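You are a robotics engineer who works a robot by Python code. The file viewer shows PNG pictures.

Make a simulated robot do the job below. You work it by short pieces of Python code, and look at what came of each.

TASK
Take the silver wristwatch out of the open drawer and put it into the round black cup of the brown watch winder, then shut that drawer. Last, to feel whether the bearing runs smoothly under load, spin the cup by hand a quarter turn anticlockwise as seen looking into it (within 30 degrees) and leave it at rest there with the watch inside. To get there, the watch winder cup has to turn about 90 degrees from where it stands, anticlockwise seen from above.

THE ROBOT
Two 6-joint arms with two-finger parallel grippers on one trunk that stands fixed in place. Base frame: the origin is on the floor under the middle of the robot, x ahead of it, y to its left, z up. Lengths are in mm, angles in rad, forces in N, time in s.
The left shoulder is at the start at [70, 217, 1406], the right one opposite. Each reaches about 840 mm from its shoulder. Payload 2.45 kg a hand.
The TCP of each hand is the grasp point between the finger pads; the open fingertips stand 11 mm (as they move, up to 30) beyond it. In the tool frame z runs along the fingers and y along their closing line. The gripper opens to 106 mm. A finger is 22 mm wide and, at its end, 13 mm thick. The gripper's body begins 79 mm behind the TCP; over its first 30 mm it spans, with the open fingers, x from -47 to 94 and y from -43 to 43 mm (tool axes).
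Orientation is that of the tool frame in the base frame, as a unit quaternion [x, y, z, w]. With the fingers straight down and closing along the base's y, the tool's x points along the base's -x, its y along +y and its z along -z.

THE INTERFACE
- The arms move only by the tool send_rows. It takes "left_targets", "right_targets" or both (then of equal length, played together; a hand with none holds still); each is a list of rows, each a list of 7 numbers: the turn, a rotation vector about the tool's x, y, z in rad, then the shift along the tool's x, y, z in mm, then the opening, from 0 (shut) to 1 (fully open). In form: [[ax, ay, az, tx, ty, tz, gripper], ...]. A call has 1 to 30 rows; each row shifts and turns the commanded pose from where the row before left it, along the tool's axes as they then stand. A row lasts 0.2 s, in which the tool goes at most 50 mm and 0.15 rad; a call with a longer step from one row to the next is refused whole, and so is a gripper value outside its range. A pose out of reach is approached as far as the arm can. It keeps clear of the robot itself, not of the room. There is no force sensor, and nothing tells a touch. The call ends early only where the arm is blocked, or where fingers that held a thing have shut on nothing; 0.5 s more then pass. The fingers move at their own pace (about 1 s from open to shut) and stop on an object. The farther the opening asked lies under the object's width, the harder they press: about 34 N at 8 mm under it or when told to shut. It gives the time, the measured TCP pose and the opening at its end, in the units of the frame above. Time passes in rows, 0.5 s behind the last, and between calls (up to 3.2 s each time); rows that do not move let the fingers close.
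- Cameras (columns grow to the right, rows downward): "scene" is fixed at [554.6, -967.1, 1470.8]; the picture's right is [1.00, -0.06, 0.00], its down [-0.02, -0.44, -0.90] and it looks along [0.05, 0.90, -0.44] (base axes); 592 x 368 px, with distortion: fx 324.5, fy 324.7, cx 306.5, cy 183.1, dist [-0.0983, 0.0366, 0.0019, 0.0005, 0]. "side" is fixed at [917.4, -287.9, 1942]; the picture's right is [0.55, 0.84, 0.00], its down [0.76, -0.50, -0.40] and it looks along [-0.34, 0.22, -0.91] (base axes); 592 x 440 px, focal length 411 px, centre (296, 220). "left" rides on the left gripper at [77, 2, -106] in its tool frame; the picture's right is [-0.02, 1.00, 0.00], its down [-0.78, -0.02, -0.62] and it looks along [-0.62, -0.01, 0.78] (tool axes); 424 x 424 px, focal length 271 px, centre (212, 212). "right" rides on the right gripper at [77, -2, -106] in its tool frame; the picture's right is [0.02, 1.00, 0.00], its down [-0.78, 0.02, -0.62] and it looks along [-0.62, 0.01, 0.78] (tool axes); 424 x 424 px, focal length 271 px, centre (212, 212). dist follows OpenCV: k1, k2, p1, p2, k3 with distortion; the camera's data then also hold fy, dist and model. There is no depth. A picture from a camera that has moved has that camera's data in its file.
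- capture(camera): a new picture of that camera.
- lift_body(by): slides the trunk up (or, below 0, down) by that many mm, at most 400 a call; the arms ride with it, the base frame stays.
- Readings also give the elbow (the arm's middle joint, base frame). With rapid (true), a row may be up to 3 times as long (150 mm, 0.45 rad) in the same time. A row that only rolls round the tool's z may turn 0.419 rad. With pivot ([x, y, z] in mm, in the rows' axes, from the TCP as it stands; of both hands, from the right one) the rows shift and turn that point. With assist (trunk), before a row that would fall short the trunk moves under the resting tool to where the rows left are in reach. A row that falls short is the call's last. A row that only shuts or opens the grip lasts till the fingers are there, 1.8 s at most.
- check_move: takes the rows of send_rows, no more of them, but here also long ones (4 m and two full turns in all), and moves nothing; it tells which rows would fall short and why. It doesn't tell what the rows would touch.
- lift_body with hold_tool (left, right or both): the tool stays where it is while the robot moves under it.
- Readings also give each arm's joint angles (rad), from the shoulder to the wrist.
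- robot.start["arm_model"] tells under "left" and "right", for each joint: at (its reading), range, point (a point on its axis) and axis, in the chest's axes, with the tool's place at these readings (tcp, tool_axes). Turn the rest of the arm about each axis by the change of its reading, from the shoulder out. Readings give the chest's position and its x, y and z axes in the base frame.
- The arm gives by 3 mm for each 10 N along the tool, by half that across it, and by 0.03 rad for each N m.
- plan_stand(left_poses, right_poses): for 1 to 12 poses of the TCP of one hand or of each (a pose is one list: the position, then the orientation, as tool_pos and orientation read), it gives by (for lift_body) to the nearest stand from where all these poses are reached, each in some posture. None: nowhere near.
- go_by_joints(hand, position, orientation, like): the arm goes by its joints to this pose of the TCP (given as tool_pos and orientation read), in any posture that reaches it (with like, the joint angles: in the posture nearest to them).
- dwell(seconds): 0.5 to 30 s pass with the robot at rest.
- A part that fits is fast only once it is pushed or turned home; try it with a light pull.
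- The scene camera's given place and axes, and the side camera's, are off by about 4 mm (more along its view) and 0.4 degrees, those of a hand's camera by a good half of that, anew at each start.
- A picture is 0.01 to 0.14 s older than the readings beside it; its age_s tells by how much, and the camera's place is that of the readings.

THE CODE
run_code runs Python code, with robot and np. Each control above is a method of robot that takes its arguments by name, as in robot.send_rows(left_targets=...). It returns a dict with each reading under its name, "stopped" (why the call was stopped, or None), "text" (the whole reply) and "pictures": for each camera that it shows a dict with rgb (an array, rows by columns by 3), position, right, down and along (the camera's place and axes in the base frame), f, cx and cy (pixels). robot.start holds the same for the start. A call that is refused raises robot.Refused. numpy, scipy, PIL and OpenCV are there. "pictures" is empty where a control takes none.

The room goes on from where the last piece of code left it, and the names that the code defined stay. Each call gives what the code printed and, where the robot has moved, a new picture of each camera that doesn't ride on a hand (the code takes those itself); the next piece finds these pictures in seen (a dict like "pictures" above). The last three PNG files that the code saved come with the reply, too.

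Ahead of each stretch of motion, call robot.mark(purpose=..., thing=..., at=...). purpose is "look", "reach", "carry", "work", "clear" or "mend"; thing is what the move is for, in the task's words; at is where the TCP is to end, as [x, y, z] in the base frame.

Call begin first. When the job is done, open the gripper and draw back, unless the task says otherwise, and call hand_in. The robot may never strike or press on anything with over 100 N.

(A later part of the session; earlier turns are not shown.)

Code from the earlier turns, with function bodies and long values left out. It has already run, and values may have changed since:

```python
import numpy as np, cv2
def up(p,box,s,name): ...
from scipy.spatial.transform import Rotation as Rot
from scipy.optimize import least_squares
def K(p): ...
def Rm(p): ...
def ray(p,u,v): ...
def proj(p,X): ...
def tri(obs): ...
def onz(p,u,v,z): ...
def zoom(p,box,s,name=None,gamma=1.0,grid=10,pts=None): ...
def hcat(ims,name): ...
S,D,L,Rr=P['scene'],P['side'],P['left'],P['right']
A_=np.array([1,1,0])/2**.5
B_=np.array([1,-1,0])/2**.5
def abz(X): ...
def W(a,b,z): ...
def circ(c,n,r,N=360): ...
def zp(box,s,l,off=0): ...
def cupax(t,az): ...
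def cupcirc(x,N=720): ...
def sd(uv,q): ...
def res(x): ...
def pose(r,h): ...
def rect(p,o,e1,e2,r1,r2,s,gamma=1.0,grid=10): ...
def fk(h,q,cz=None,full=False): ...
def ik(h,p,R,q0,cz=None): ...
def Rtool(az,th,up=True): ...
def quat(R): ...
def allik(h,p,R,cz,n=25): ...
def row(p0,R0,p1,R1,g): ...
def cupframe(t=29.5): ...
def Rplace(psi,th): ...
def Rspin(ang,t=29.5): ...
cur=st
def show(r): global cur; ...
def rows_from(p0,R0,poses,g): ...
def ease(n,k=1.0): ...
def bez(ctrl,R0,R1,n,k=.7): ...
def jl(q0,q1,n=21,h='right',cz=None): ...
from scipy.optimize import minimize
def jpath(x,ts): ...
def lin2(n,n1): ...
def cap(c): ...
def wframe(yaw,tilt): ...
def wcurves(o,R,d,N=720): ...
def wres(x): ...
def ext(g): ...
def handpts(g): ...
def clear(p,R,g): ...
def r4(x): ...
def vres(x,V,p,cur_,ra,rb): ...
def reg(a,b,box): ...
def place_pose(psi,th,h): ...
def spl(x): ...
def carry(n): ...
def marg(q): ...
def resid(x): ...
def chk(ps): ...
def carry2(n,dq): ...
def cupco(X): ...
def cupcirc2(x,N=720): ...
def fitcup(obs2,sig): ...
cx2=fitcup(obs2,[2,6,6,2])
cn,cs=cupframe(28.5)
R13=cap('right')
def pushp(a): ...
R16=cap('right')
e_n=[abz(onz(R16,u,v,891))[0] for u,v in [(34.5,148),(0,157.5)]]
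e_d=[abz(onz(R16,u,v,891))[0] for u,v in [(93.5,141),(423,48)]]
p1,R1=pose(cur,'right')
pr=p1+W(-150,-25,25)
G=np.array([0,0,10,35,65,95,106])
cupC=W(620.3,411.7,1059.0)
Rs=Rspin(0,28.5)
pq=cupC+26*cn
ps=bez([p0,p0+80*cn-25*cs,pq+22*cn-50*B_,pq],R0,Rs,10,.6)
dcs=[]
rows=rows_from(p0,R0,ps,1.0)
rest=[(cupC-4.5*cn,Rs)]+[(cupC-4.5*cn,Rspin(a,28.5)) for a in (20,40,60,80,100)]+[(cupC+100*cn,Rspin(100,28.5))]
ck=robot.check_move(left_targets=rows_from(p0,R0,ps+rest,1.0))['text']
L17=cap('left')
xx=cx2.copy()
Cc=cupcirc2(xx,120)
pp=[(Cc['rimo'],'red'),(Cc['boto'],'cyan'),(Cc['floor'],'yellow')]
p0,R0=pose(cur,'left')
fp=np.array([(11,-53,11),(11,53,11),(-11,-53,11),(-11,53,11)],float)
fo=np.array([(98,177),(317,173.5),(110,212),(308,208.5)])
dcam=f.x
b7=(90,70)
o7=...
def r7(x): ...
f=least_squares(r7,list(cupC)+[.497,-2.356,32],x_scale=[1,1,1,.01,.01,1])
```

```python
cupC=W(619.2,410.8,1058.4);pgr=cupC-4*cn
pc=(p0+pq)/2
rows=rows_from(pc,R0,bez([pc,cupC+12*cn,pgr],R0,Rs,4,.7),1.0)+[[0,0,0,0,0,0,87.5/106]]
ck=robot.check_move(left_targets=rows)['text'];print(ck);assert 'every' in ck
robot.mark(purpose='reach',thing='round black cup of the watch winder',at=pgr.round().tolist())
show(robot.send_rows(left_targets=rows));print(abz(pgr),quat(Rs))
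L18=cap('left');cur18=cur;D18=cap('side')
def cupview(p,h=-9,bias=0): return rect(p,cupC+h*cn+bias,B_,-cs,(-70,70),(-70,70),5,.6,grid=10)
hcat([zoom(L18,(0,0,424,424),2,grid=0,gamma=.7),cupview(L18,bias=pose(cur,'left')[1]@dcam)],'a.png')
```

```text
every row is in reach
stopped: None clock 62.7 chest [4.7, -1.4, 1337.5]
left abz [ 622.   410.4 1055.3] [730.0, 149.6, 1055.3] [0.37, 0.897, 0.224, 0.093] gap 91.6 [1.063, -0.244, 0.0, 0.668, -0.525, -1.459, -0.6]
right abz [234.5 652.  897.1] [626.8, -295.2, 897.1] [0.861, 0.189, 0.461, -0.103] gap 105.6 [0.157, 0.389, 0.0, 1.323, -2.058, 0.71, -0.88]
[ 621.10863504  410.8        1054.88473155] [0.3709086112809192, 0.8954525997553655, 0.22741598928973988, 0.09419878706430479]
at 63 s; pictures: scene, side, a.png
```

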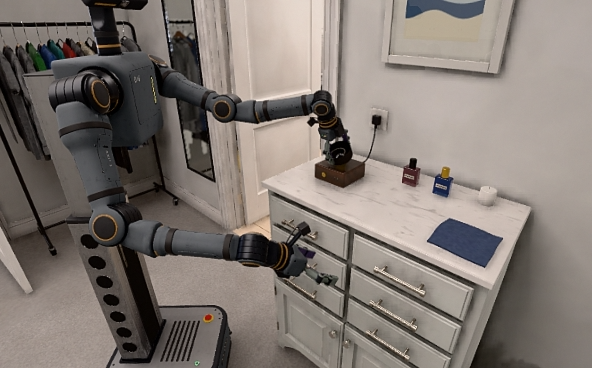

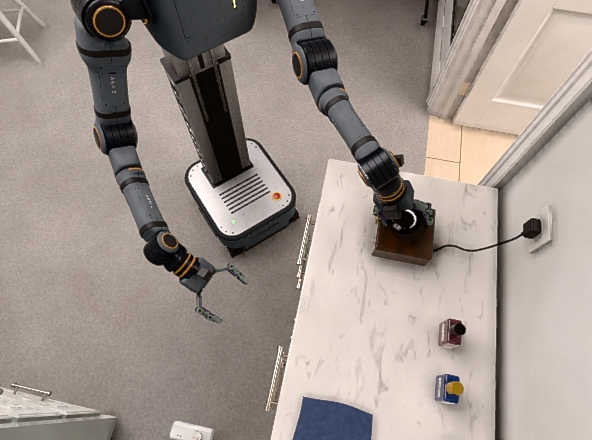

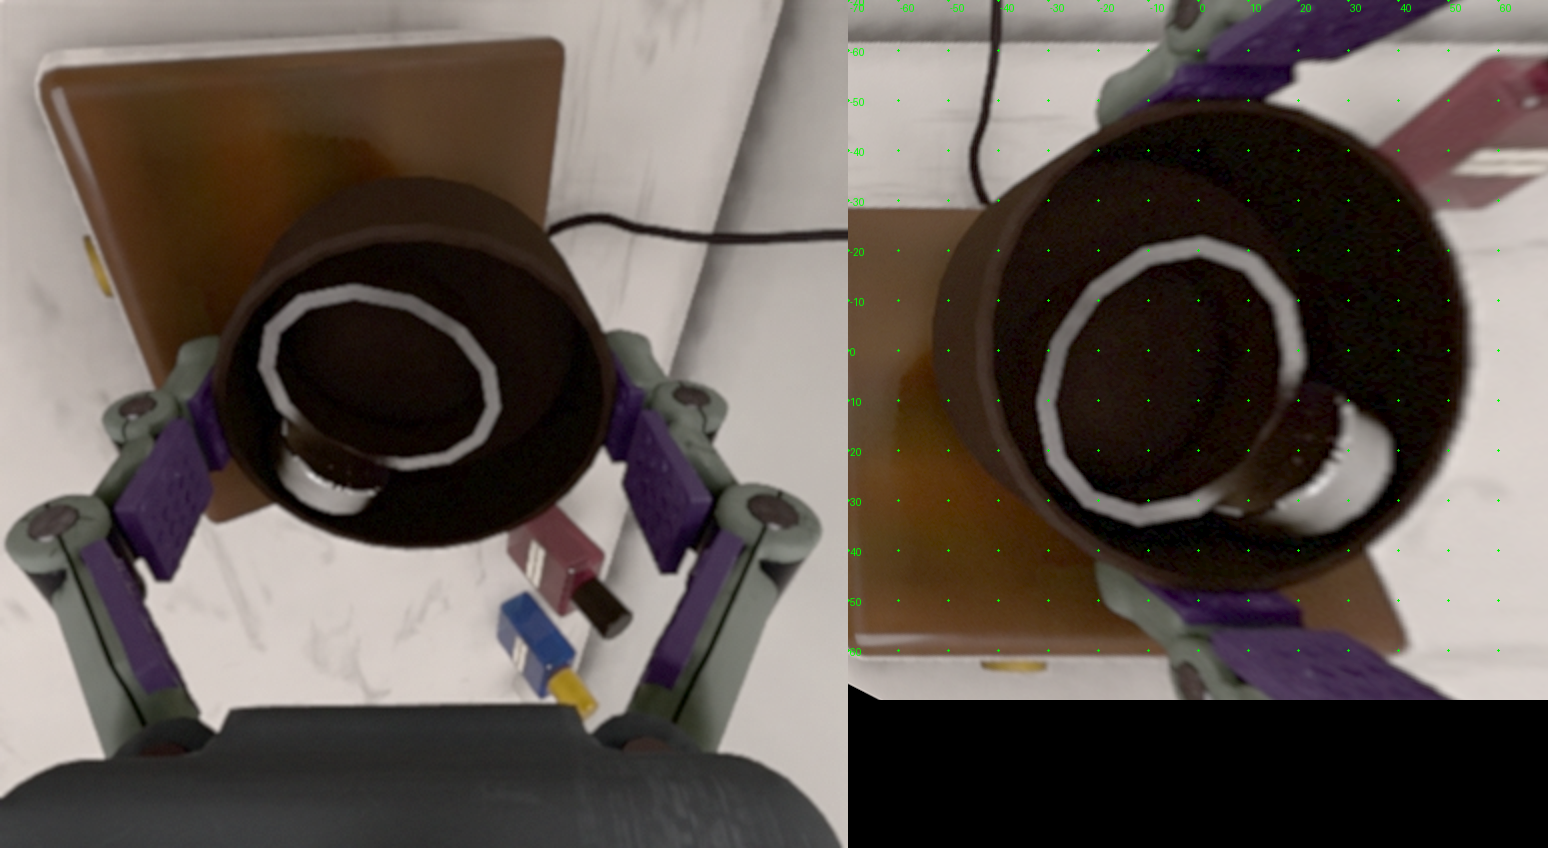

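```python
ang=np.radians(90)*np.diff(np.r_[0,ease(14,.7)])
rows=[[0,0,-float(a),0,0,0,87.5/106] for a in ang]
ck=robot.check_move(left_targets=rows)['text'];print(ck,ang.max());assert 'every' in ck
robot.mark(purpose='work',thing='round black cup of the watch winder',at=pgr.round().tolist())
show(robot.send_rows(left_targets=rows))
rv=Rot.from_matrix(pose(cur,'left')[1]@pose(cur18,'left')[1].T).as_rotvec();print('turn about cup axis',np.degrees(rv@cn))
L19=cap('left');cur19=cur;D19=cap('side')
hcat([zoom(L19,(0,0,424,424),2,grid=0,gamma=.7),cupview(L19,bias=pose(cur,'left')[1]@dcam)],'a.png')
hcat([zoom(D,(360,185,445,275),8,gamma=.6),zoom(D19,(360,185,445,275),8,gamma=.6)],'b.png')
```

```text
every row is in reach 0.15066821910073505
stopped: None clock 66.0 chest [5.1, -1.8, 1337.6]
left abz [ 621.6  410.9 1055.3] [730.1, 149.0, 1055.3] [-0.372, 0.895, 0.095, 0.226] gap 91.3 [1.063, -0.248, 0.0, 0.665, -0.532, -1.459, 0.976]
right abz [234.4 652.2 897. ] [626.9, -295.4, 897.0] [0.861, 0.189, 0.461, -0.103] gap 105.6 [0.157, 0.389, 0.0, 1.323, -2.058, 0.71, -0.878]
turn about cup axis 89.92908705532979
at 66 s; pictures: scene, side, a.png, b.png
```

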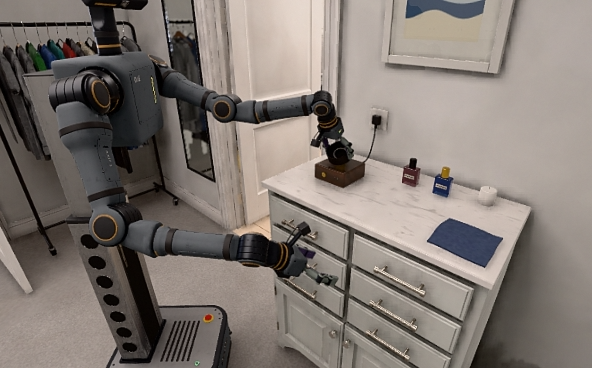

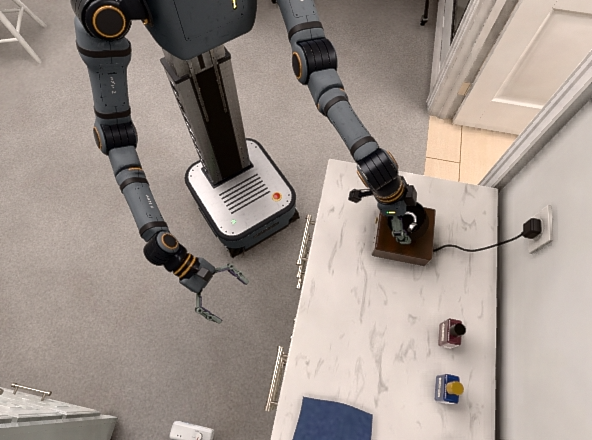

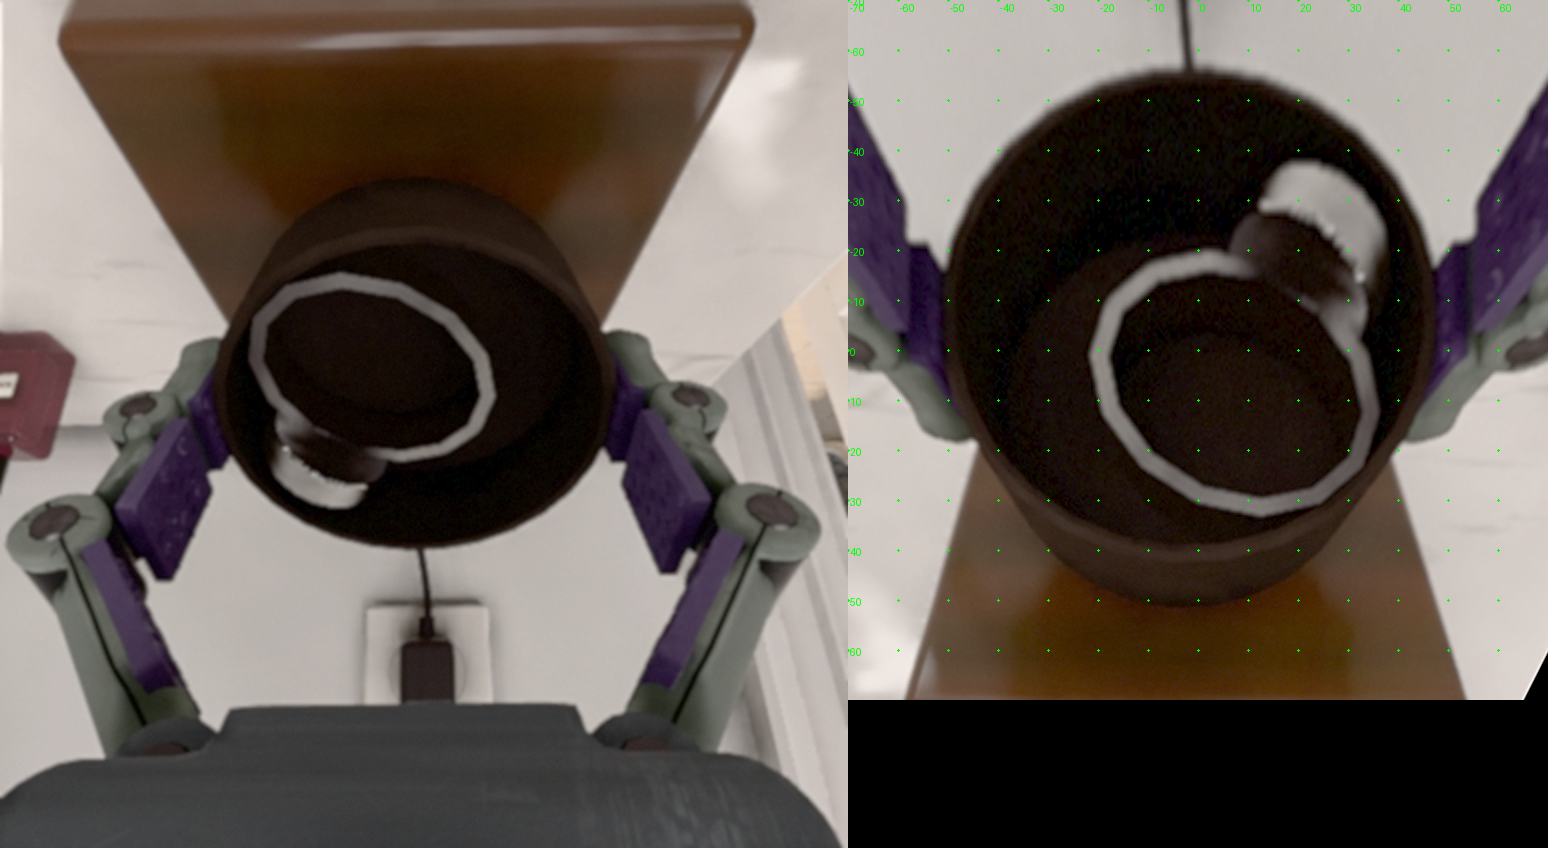

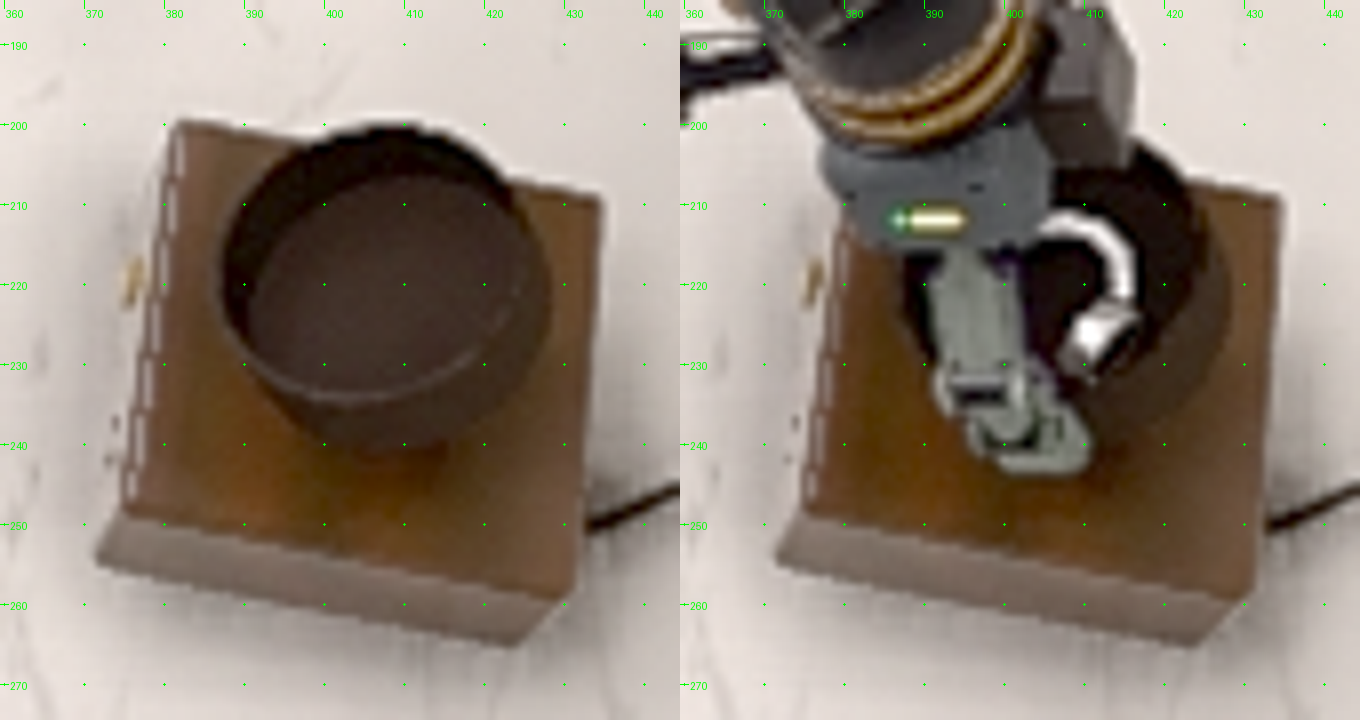

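```python
pend=cupC+120*cn-30*B_
robot.mark(purpose='clear',thing='round black cup of the watch winder',at=pend.round().tolist())
show(robot.send_rows(left_targets=[[0,0,0,0,0,0,1.0]]))
L20=cap('left')
hcat([cupview(L19,bias=pose(cur19,'left')[1]@dcam),cupview(L20,bias=pose(cur,'left')[1]@dcam)],'a.png')
print(reg(L19,L20,(122,130,255,258)))
```

```text
stopped: None clock 66.9 chest [4.9, -1.4, 1337.5]
left abz [ 622.   410.9 1055. ] [730.4, 149.3, 1055.0] [-0.372, 0.894, 0.094, 0.229] gap 106.1 [1.056, -0.248, 0.0, 0.672, -0.538, -1.454, 0.976]
right abz [234.7 652.  897.1] [627.0, -295.1, 897.1] [0.861, 0.189, 0.461, -0.103] gap 105.6 [0.157, 0.389, 0.0, 1.323, -2.058, 0.71, -0.88]
Traceback (most recent call last):
  File "code55", line 7, in <module>
    print(reg(L19,L20,(122,130,255,258)))
          ~~~^^^^^^^^^^^^^^^^^^^^^^^^^^^
  File "code31", line 19, in reg
    cc,M=cv2.findTransformECC(A,B,np.eye(2,3,dtype=np.float32),cv2.MOTION_AFFINE,(3,200,1e-6));return cc,M.round(4)
         ~~~~~~~~~~~~~~~~~~~~^^^^^^^^^^^^^^^^^^^^^^^^^^^^^^^^^^^^^^^^^^^^^^^^^^^^^^^^^^^^^^^^^
cv2.error: OpenCV(4.12.0) /io/opencv/modules/video/src/ecc.cpp:589: error: (-7:Iterations do not converge) The algorithm stopped before its convergence. The correlation is going to be minimized. Images may be uncorrelated or non-overlapped in function 'findTransformECC'
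at 67 s; pictures: scene, side, a.png
```

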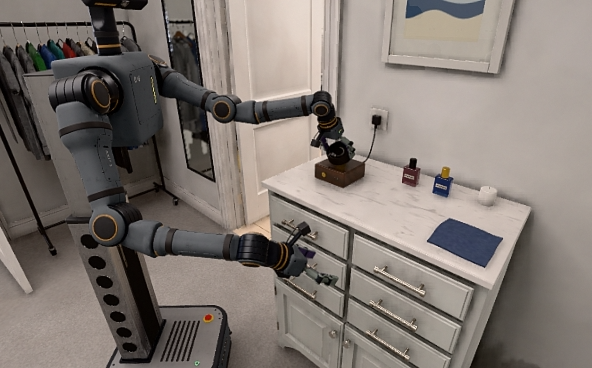

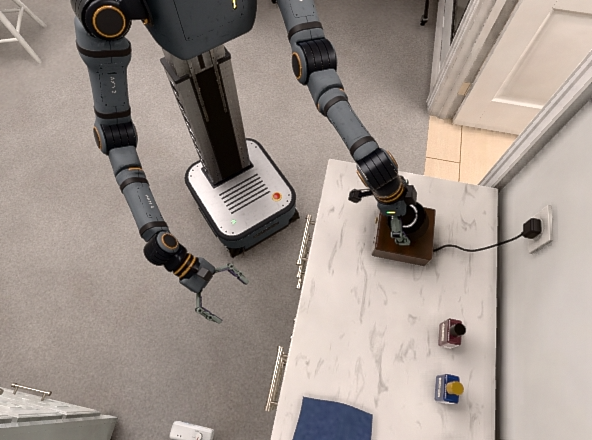

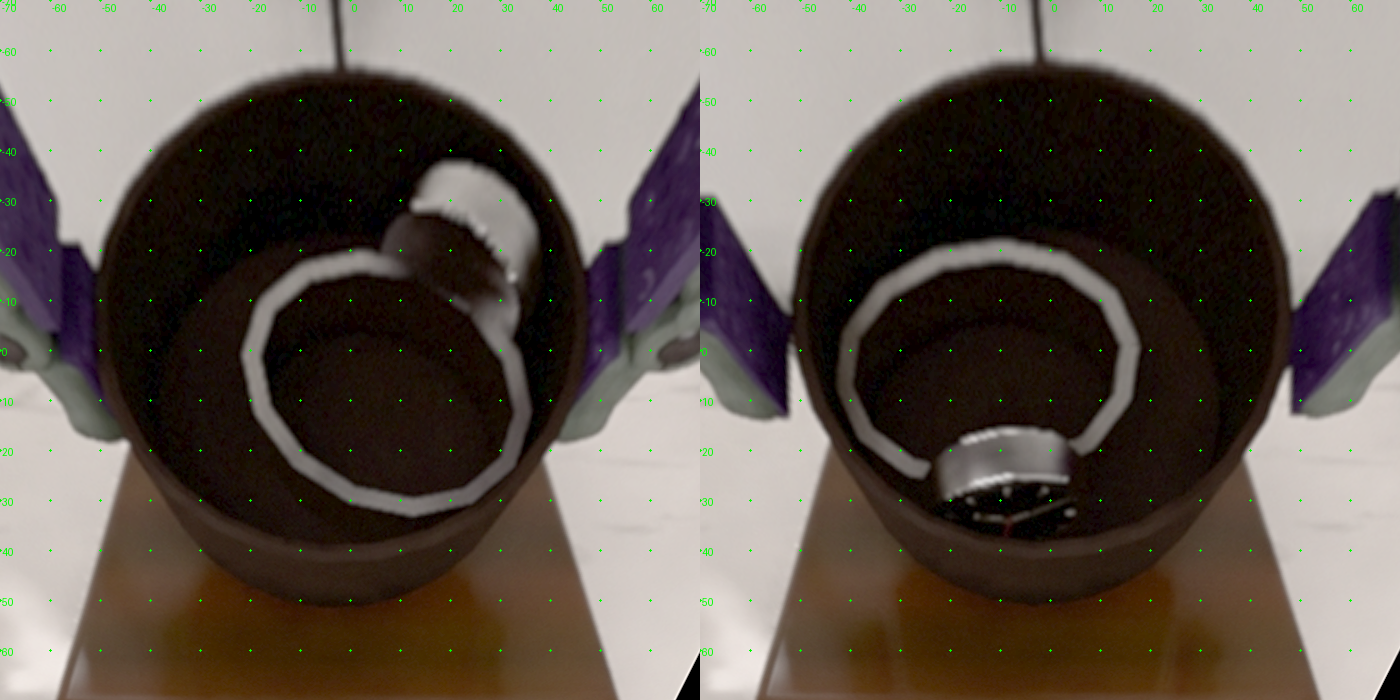

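```python
L21=cap('left');bias=pose(cur,'left')[1]@dcam
show(robot.dwell(seconds=0.7))
L22=cap('left')
hcat([cupview(L20,bias=bias),cupview(L21,bias=bias)],'a.png')
hcat([cupview(L18,bias=pose(cur18,'left')[1]@dcam),cupview(L22,bias=bias)],'b.png')
```

```text
stopped: None clock 68.7 chest [4.8, -1.3, 1337.5]
left abz [ 622.1  410.8 1055.1] [730.4, 149.4, 1055.1] [-0.372, 0.894, 0.094, 0.229] gap 106.1 [1.056, -0.248, 0.0, 0.674, -0.538, -1.454, 0.976]
right abz [234.5 651.9 897.1] [626.8, -295.1, 897.1] [0.861, 0.189, 0.461, -0.103] gap 105.6 [0.157, 0.389, 0.0, 1.323, -2.058, 0.71, -0.88]
at 69 s; pictures: scene, side, a.png, b.png
```

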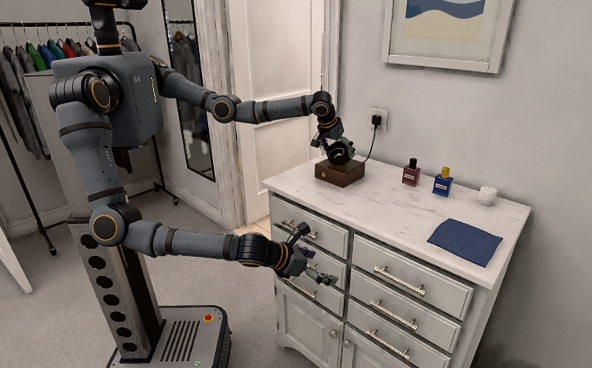

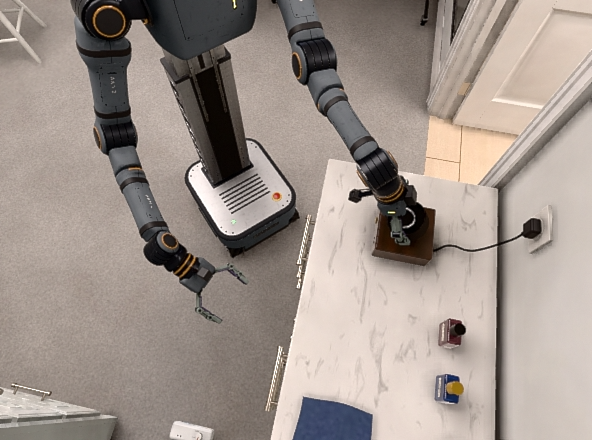

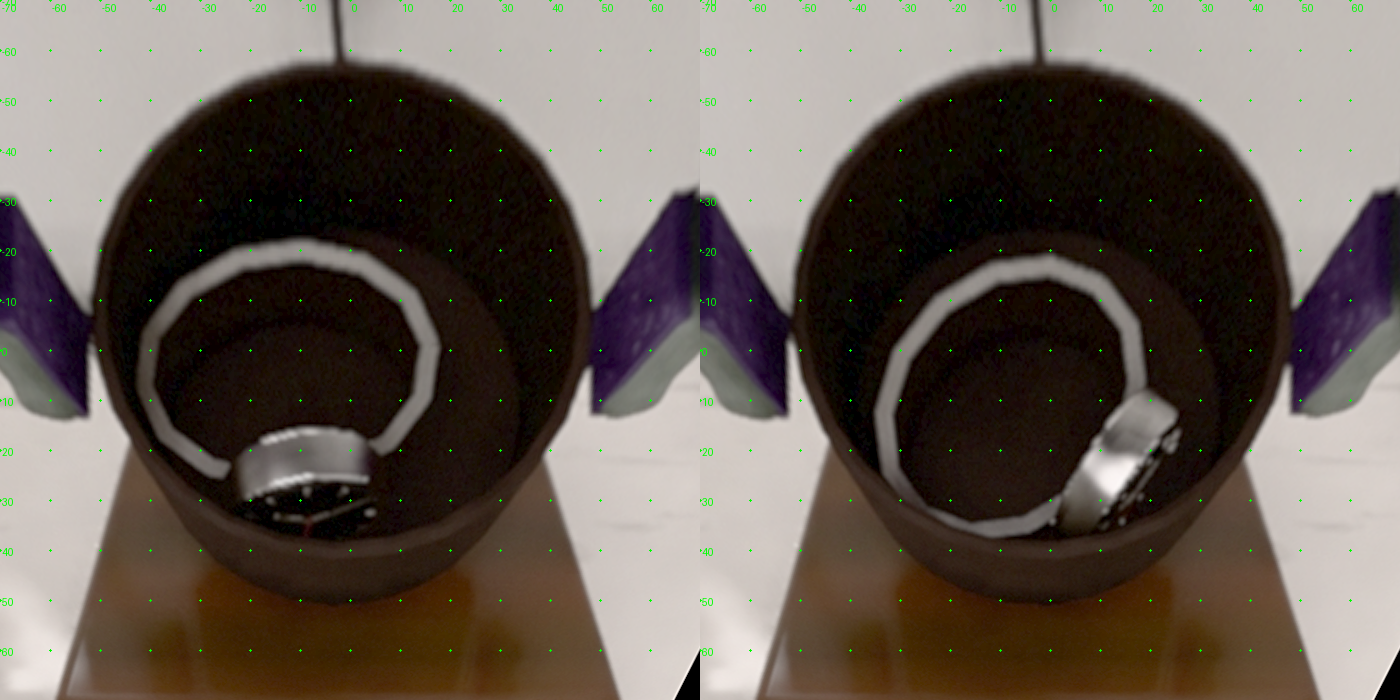

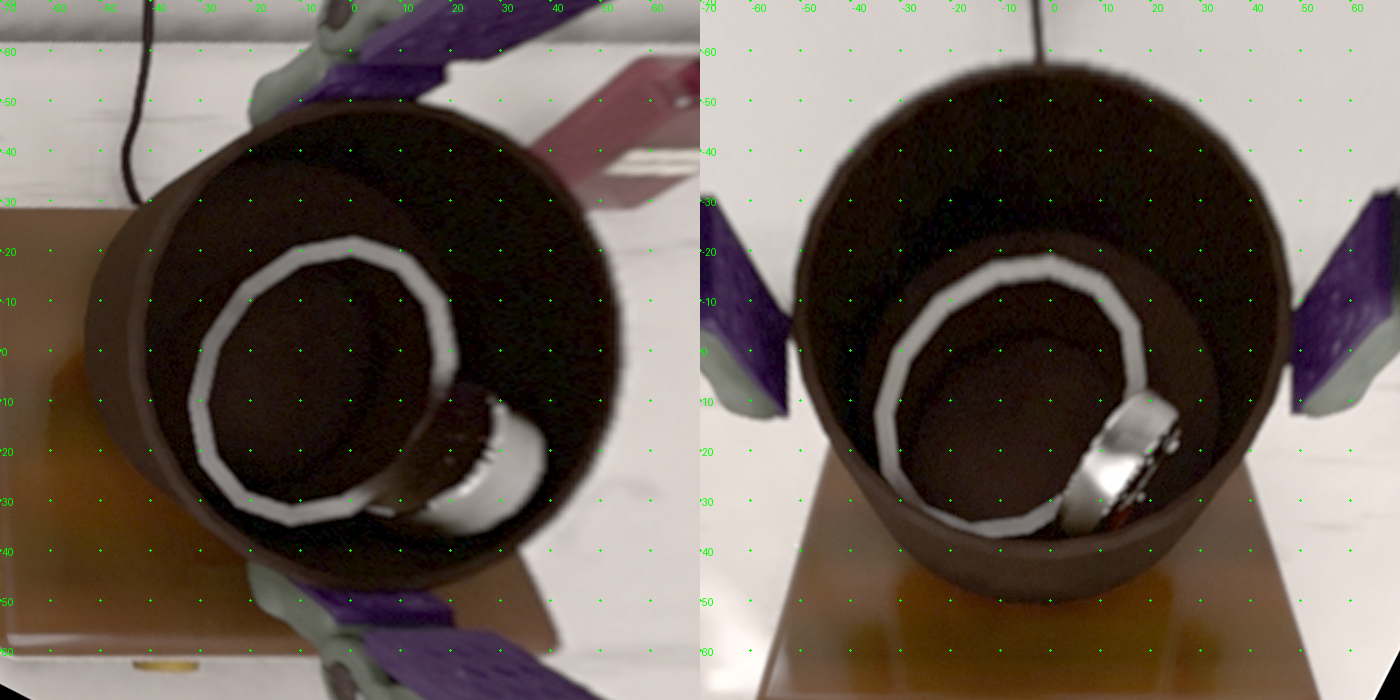

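```python
from scipy.ndimage import map_coordinates
# band's top face: 14 corners, measured in the held view; angle 0 points from the loop's centre to the case
def ringpts(n=6):
    t=np.radians(np.arange(15)*360/14+180/14)
    V=np.c_[24.0*np.cos(t),29.7*np.sin(t)]
    return np.vstack([V[i]+(V[i+1]-V[i])*s for i in range(1,12) for s in np.arange(n)/n])
def ringpts_b(n=6):
    t=np.radians(np.arange(15)*360/14)
    V=np.c_[24.0*np.cos(t),29.7*np.sin(t)]
    return np.vstack([V[i]+(V[i+1]-V[i])*s for i in range(2,12) for s in np.arange(n)/n])
def wpts(x,bias,RP):
    c,s=np.cos(np.radians(x[2])),np.sin(np.radians(x[2]));Q=RP@np.array([[c,s],[-s,c]])+x[:2]
    return cupC+bias+Q[:,:1]*B_+Q[:,1:]*cs+x[3]*cn
def fitw(p,bias,x0,RP,h=None):
    g=cv2.cvtColor(p['rgb'],cv2.COLOR_RGB2GRAY).astype(np.float32);g=np.minimum(g,95);x=np.array(x0,float)
    for sg in (4,2,1.2):
        gb=cv2.GaussianBlur(g,(0,0),sg)
        def cost(x):
            y=x.copy()
            if h is not None:y[3]=h
            uv=proj(p,wpts(y,bias,RP));return -map_coordinates(gb,[uv[:,1],uv[:,0]],order=1).mean()
        f=minimize(cost,x,method='Nelder-Mead',options=dict(initial_simplex=np.vstack([x,x+np.diag([1.5,1.5,5,2])]),xatol=.02,fatol=.002));x=f.x
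    if h is not None:x[3]=h
    return x,-f.fun
b18=pose(cur18,'left')[1]@dcam;b19=pose(cur19,'left')[1]@dcam
ims=[]
for nm,p,b,x0 in [('start',L18,b18,[-3,-6,-35,-12]),('turned',L19,b19,[7,-4,55,-12]),('swing',L20,bias,[-12,0,-80,-12]),('rest',L22,bias,[-8,-7,-35,-12])]:
    best=max([(*fitw(p,b,x0,RP),i) for i,RP in enumerate((ringpts(),ringpts_b()))],key=lambda r:r[1])
    x=best[0];print(nm,x.round(1),round(best[1],1),best[2],'r',np.hypot(*x[:2]).round(1))
    ims.append(zoom(p,(100,100,315,285),2,gamma=.6,grid=0,pts=[(wpts(x,b,(ringpts(),ringpts_b())[best[2]]),'red'),(circ(cupC+b,cn,46.3,60),'cyan')]))
hcat(ims,'a.png')
hcat([cupview(L18,0,b18),cupview(L22,0,bias)],'b.png')
rect(R13,cx2[:3]+cx2[18:21]-12*cn,B_,-cs,(-70,70),(-70,70),6,.6).save('c.png')
```

```text
start [ -2.8  -6.5 -34.2 -13.2] 82.3 0 r 7.1
turned [  7.7  -3.7  56.2 -13.6] 70.6 0 r 8.5
swing [-12.7  -0.1 -81.5 -13.2] 69.2 0 r 12.7
rest [ -8.   -6.5 -38.5 -13.6] 79.5 0 r 10.3
at 69 s; pictures: a.png, b.png, c.png
```

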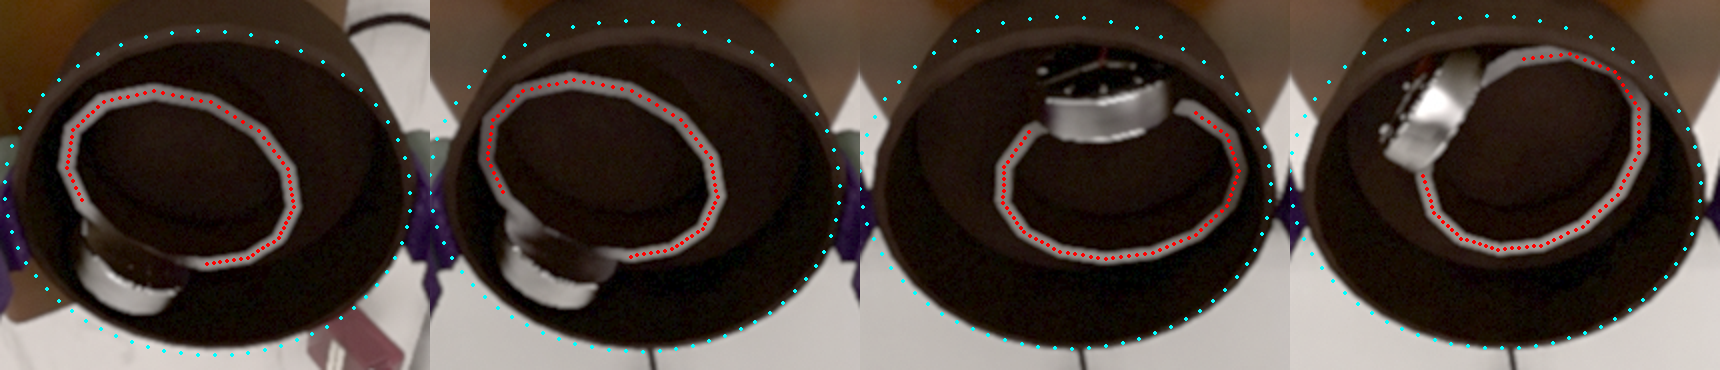

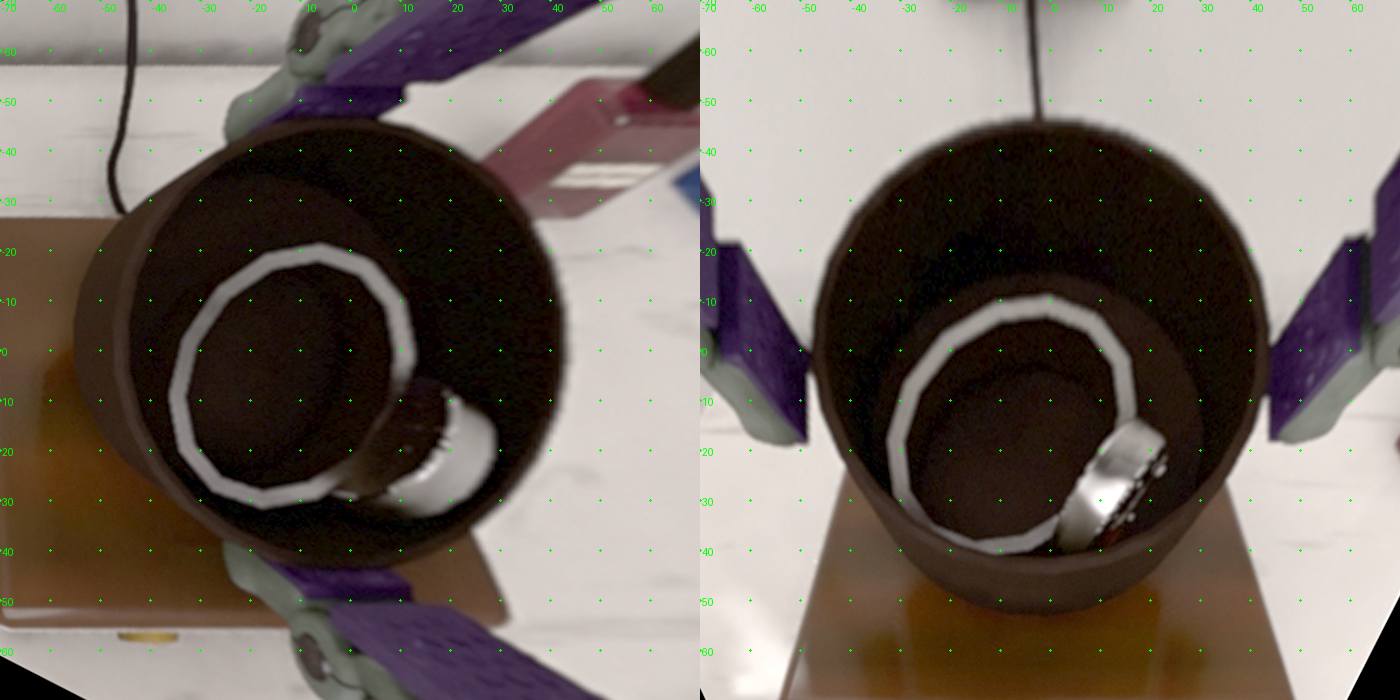

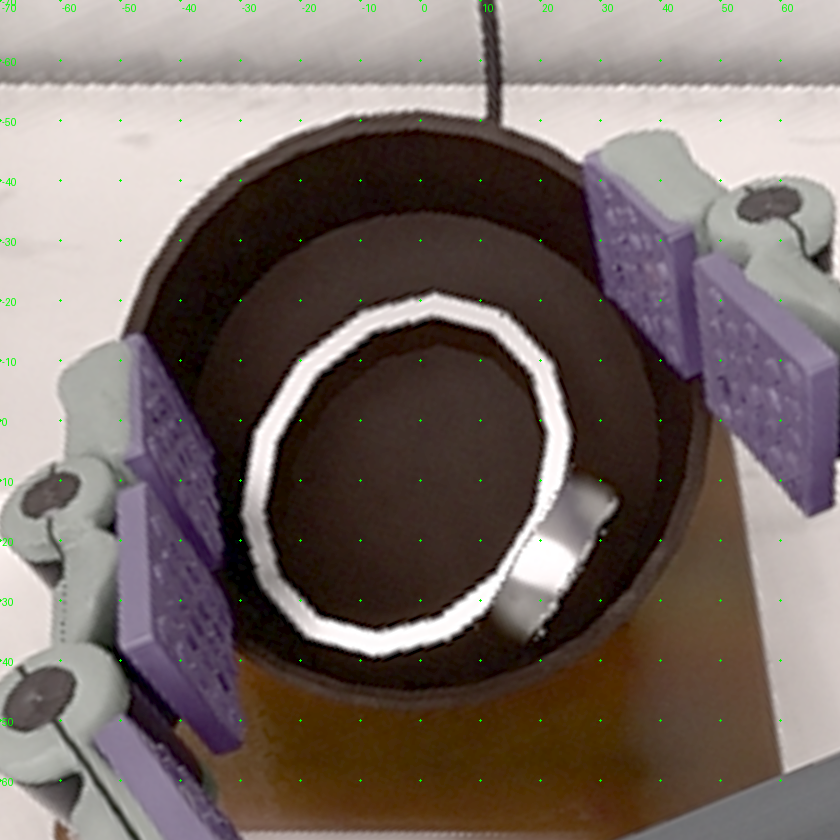

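```python
GC=87.5/106
def roll(deg,n,g,k=.7): return [[0,0,-float(a),0,0,0,g] for a in np.radians(deg)*np.diff(np.r_[0,ease(n,k)])]
r1=roll(-100,7,1.0,.6)+[[0,0,0,0,0,0,GC]]
r2=roll(175,22,GC,.5)
print(robot.check_move(left_targets=r1+r2)['text'])
ck=robot.check_move(left_targets=r1+roll(205,12,GC,0))['text'];print(ck);assert 'every' in ck
robot.mark(purpose='mend',thing='round black cup of the watch winder',at=pgr.round().tolist())
show(robot.send_rows(left_targets=r1))
L23=cap('left');cur23=cur;b23=pose(cur,'left')[1]@dcam
x23,sc=fitw(L23,b23,[-6,-7,-38,-13],ringpts());print('gripped',x23.round(1),sc)
assert 89<cur['left_finger_gap']<94 and abs(x23[2]+38)<12
robot.mark(purpose='work',thing='round black cup of the watch winder',at=pgr.round().tolist())
show(robot.send_rows(left_targets=r2))
def handang(c):
    x=pose(c,'left')[1][:,0];a=np.degrees(np.arctan2(-x@cs,-x@B_));return a if a>-90 else a+360
print(handang(cur23),handang(cur))
L24=cap('left');cur24=cur;b24=pose(cur,'left')[1]@dcam
hcat([cupview(L23,-13.4,b23),cupview(L24,-13.4,b24)],'a.png')
hcat([zoom(L23,(60,60,364,320),2.6,grid=0,gamma=.6),zoom(L24,(60,60,364,320),2.6,grid=0,gamma=.6)],'b.png')
```

```text
every row is in reach
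every row is in reach
stopped: None clock 71.1 chest [4.8, -1.4, 1337.5]
left abz [ 622.   409.4 1054.2] [729.3, 150.3, 1054.2] [0.45, 0.858, 0.235, 0.073] gap 89.6 [1.063, -0.248, 0.0, 0.665, -0.532, -1.454, -0.777]
right abz [234.5 652.  897.1] [626.8, -295.2, 897.1] [0.861, 0.189, 0.461, -0.103] gap 105.6 [0.157, 0.389, 0.0, 1.323, -2.058, 0.71, -0.88]
gripped [ -6.1  -7.3 -38.5 -13.4] 76.09636688232422
stopped: None clock 76.3 chest [4.9, -1.2, 1337.5]
left abz [ 621.9  409.2 1054.2] [729.1, 150.4, 1054.2] [0.839, -0.486, 0.062, -0.236] gap 89.6 [1.065, -0.246, 0.0, 0.663, -0.527, -1.456, 2.278]
right abz [234.4 651.6 897.3] [626.5, -295.0, 897.3] [0.861, 0.189, 0.461, -0.103] gap 105.6 [0.155, 0.389, 0.0, 1.325, -2.058, 0.71, -0.878]
-10.359977432002625 164.81203459893027
at 76 s; pictures: scene, side, a.png, b.png
```

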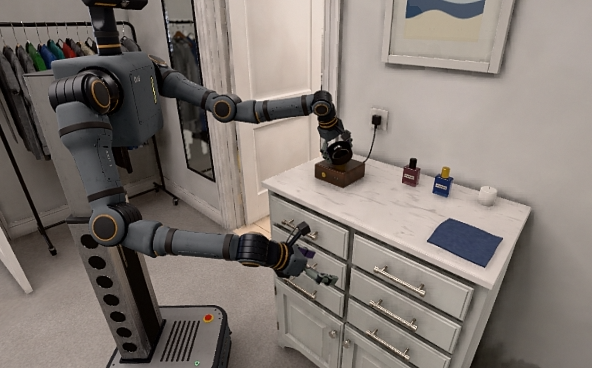

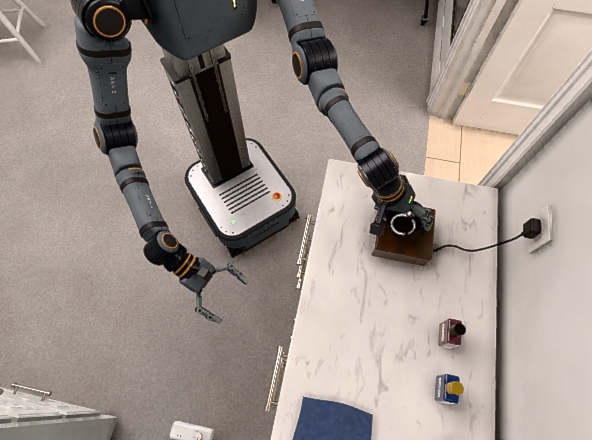

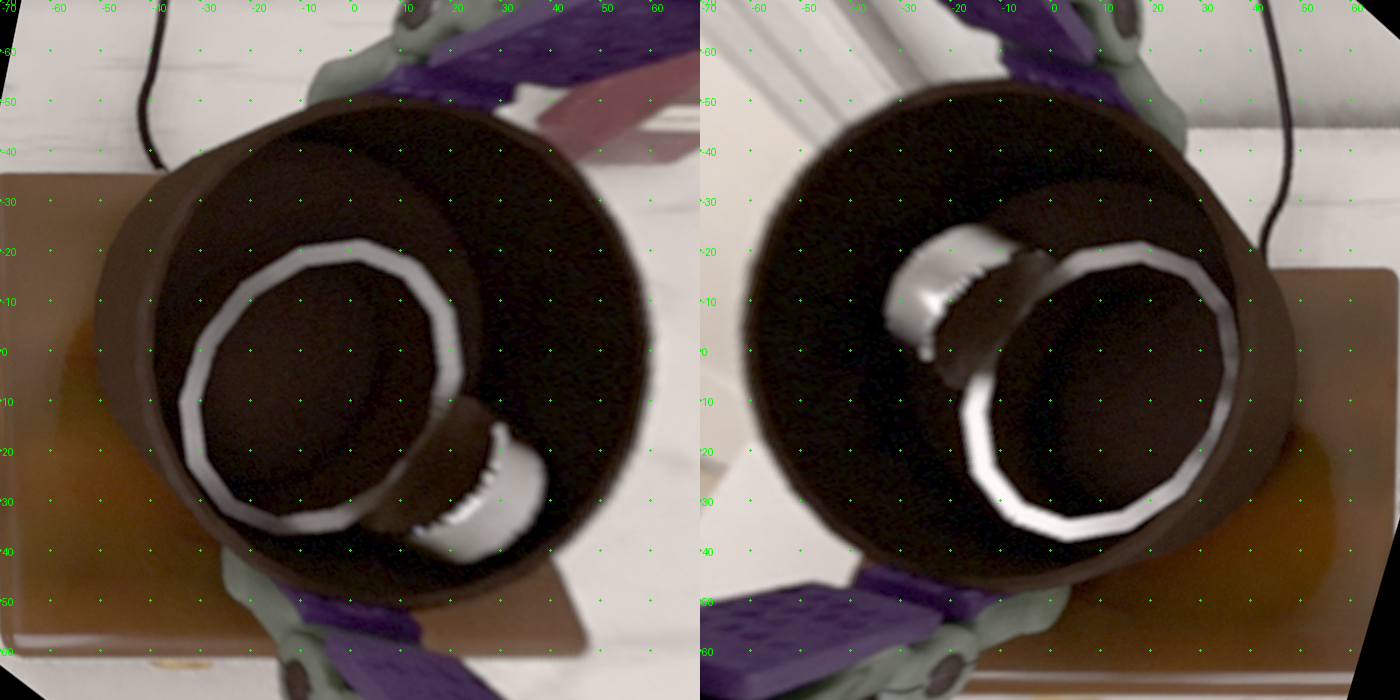

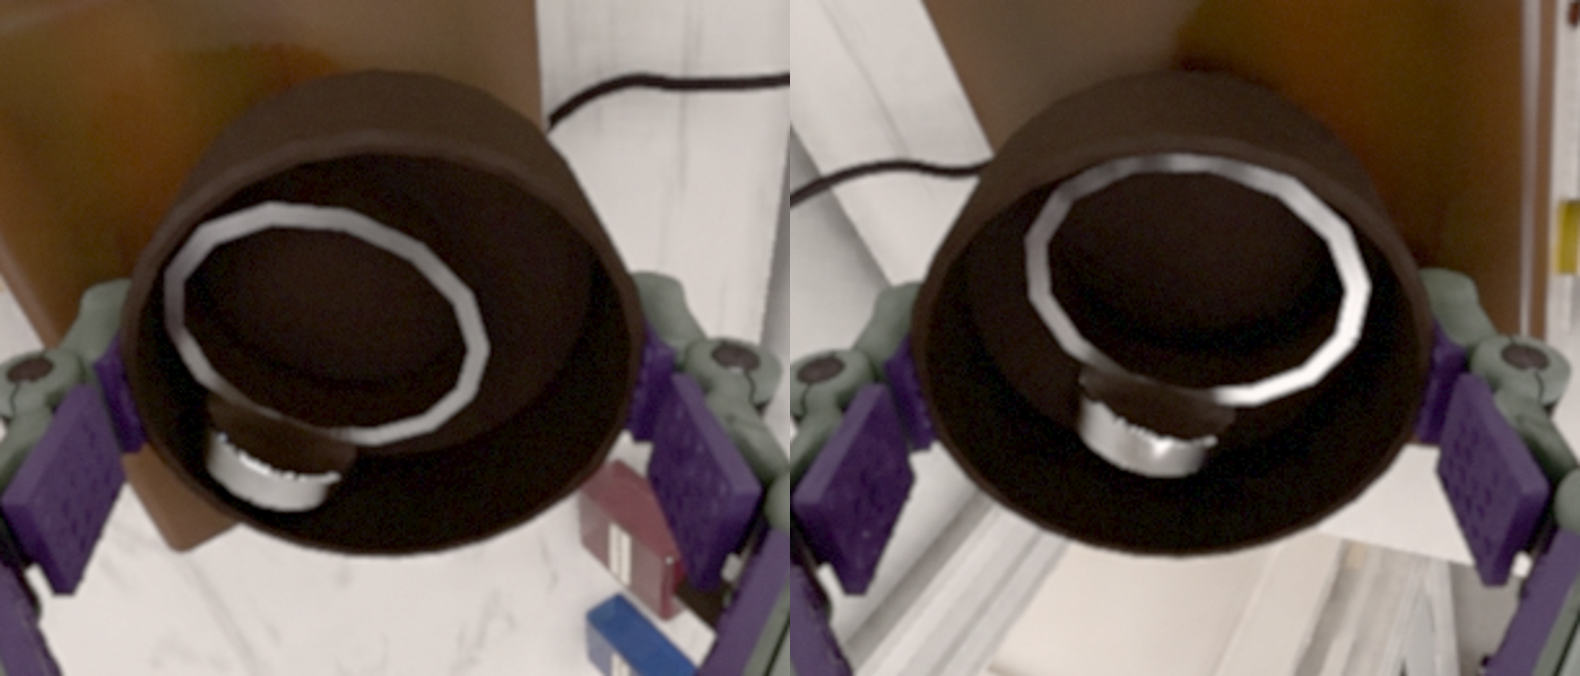

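```python
L25=cap('left')
for p in (L24,L25):
    x,sc=fitw(p,b24,[10.5,-8,143,-13],ringpts());print(x.round(1),round(sc))
def cupang(c): return -4.5+handang(c)-handang(cur23)
def bal(x):
    for c in (4,6.8):
        m=x[:2]-[-1,0]+c*np.array([np.cos(np.radians(x[2])),np.sin(np.radians(x[2]))]);print(' c',c,'com',m.round(1),'deg from low',np.degrees(np.arctan2(m[0],-m[1])).round(1))
print('cup',cupang(cur));bal(x)
rows=roll(94-cupang(cur),10,GC,.6)
robot.mark(purpose='work',thing='round black cup of the watch winder',at=pgr.round().tolist())
show(robot.send_rows(left_targets=rows))
L26=cap('left');cur26=cur;b26=pose(cur,'left')[1]@dcam
x26,sc=fitw(L26,b26,[-6,-13,67,-13],ringpts());print('cup',cupang(cur),x26.round(1),round(sc));bal(x26)
hcat([cupview(L25,-13.4,b24),cupview(L26,-13.4,b26)],'a.png')
```

```text
[ 10.3  -8.1 145.5 -13.4] 78
[ 10.3  -8.  144.7 -13.3] 80
cup 170.6720120309329
 c 4 com [ 8.  -5.7] deg from low 54.5
 c 6.8 com [ 5.7 -4.1] deg from low 54.4
stopped: None clock 79.4 chest [5.8, -1.1, 1337.2]
left abz [ 621.8  409.2 1054.5] [729.0, 150.3, 1054.5] [-0.358, 0.901, 0.094, 0.225] gap 89.6 [1.051, -0.246, 0.0, 0.691, -0.527, -1.464, 0.937]
right abz [234.8 652.2 896.7] [627.2, -295.1, 896.7] [0.861, 0.189, 0.46, -0.103] gap 105.6 [0.155, 0.391, 0.0, 1.326, -2.058, 0.71, -0.878]
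cup 94.27750048386805 [ -6.9 -12.4  67.7 -13.2] 70
 c 4 com [-4.4 -8.7] deg from low -26.7
 c 6.8 com [-3.3 -6.1] deg from low -28.5
at 79 s; pictures: scene, side, a.png
```

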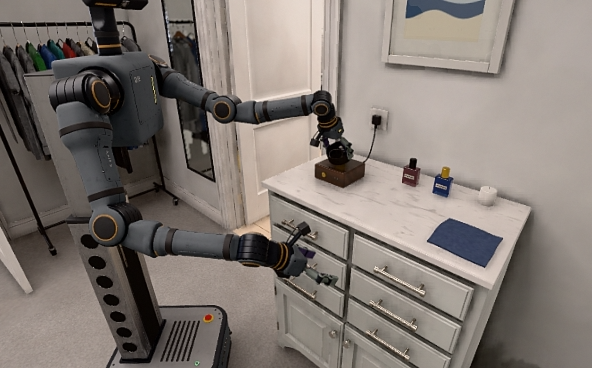

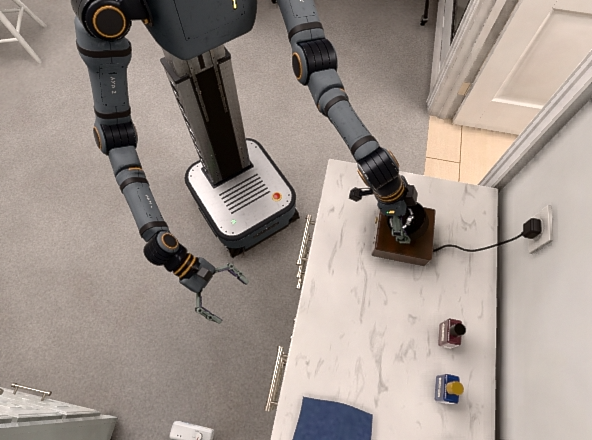

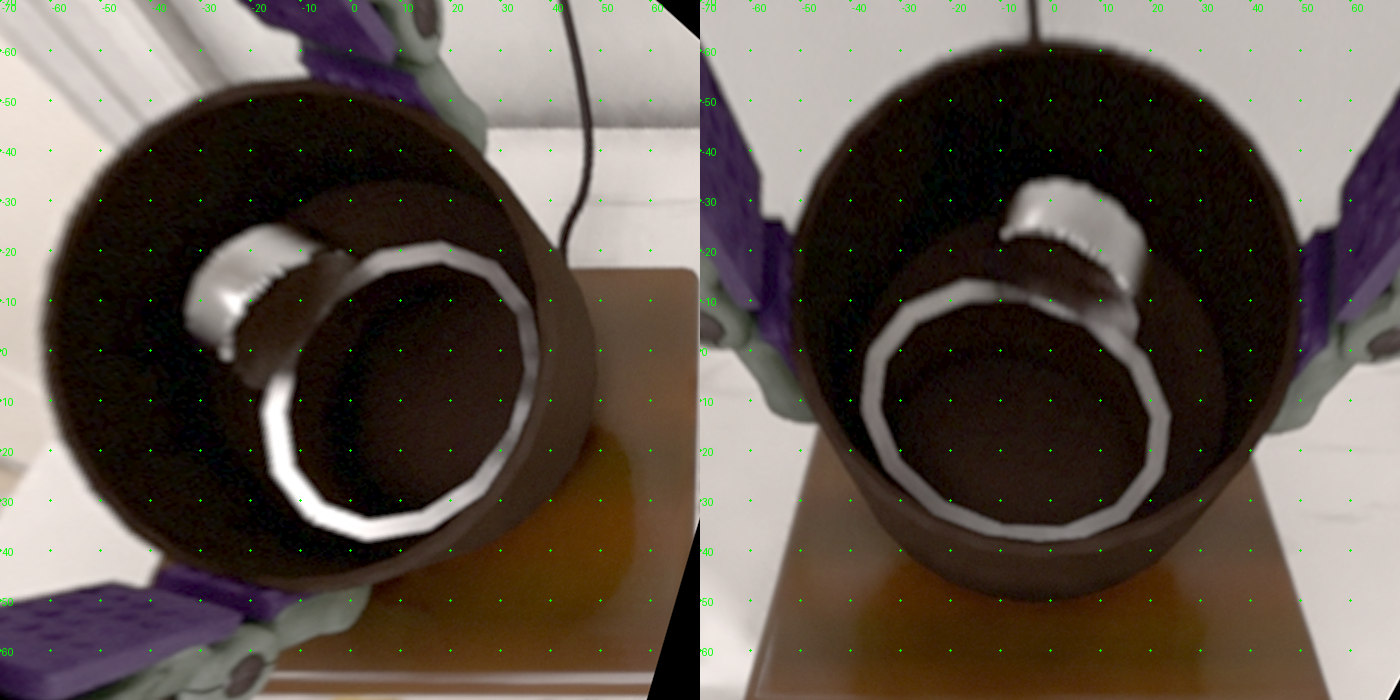

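```python
robot.mark(purpose='clear',thing='round black cup of the watch winder',at=pend.round().tolist())
show(robot.send_rows(left_targets=[[0,0,0,0,0,0,1.0]]))
L27=cap('left');b27=pose(cur,'left')[1]@dcam
x27,sc=fitw(L27,b27,x26,ringpts());print(x27.round(1),round(sc))
show(robot.dwell(seconds=1.5))
L28=cap('left')
x28,sc=fitw(L28,b27,x27,ringpts());print(x28.round(1),round(sc))
try: print(reg(L27,L28,(150,115,290,245)))
except Exception as e: print('no match')
hcat([cupview(L27,-13.4,b27),cupview(L28,-13.4,b27)],'a.png')
```

```text
stopped: None clock 80.3 chest [4.3, -1.8, 1338.5]
left abz [ 620.1  409.7 1055.8] [728.2, 148.8, 1055.8] [-0.358, 0.902, 0.095, 0.225] gap 105.8 [1.049, -0.248, 0.0, 0.695, -0.529, -1.468, 0.935]
right abz [234.7 651.9 896.9] [626.9, -295.0, 896.9] [0.861, 0.189, 0.461, -0.103] gap 105.6 [0.157, 0.389, 0.0, 1.323, -2.058, 0.71, -0.878]
[ -3.8 -13.   79.1 -14.3] 76
stopped: None clock 81.8 chest [3.9, -1.8, 1338.5]
left abz [ 619.9  409.3 1056.1] [727.8, 148.9, 1056.1] [-0.358, 0.901, 0.095, 0.225] gap 105.8 [1.047, -0.248, 0.0, 0.696, -0.529, -1.468, 0.935]
right abz [234.4 651.6 897.2] [626.5, -295.0, 897.2] [0.861, 0.189, 0.461, -0.103] gap 105.6 [0.157, 0.389, 0.0, 1.325, -2.058, 0.71, -0.878]
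[ -3.7 -13.   79.3 -14.5] 77
(0.9941216070905132, array([[ 9.965e-01,  3.000e-04, -4.801e-01],
       [ 1.100e-03,  9.982e-01, -3.037e-01]], dtype=float32))
at 82 s; pictures: scene, side, a.png
```

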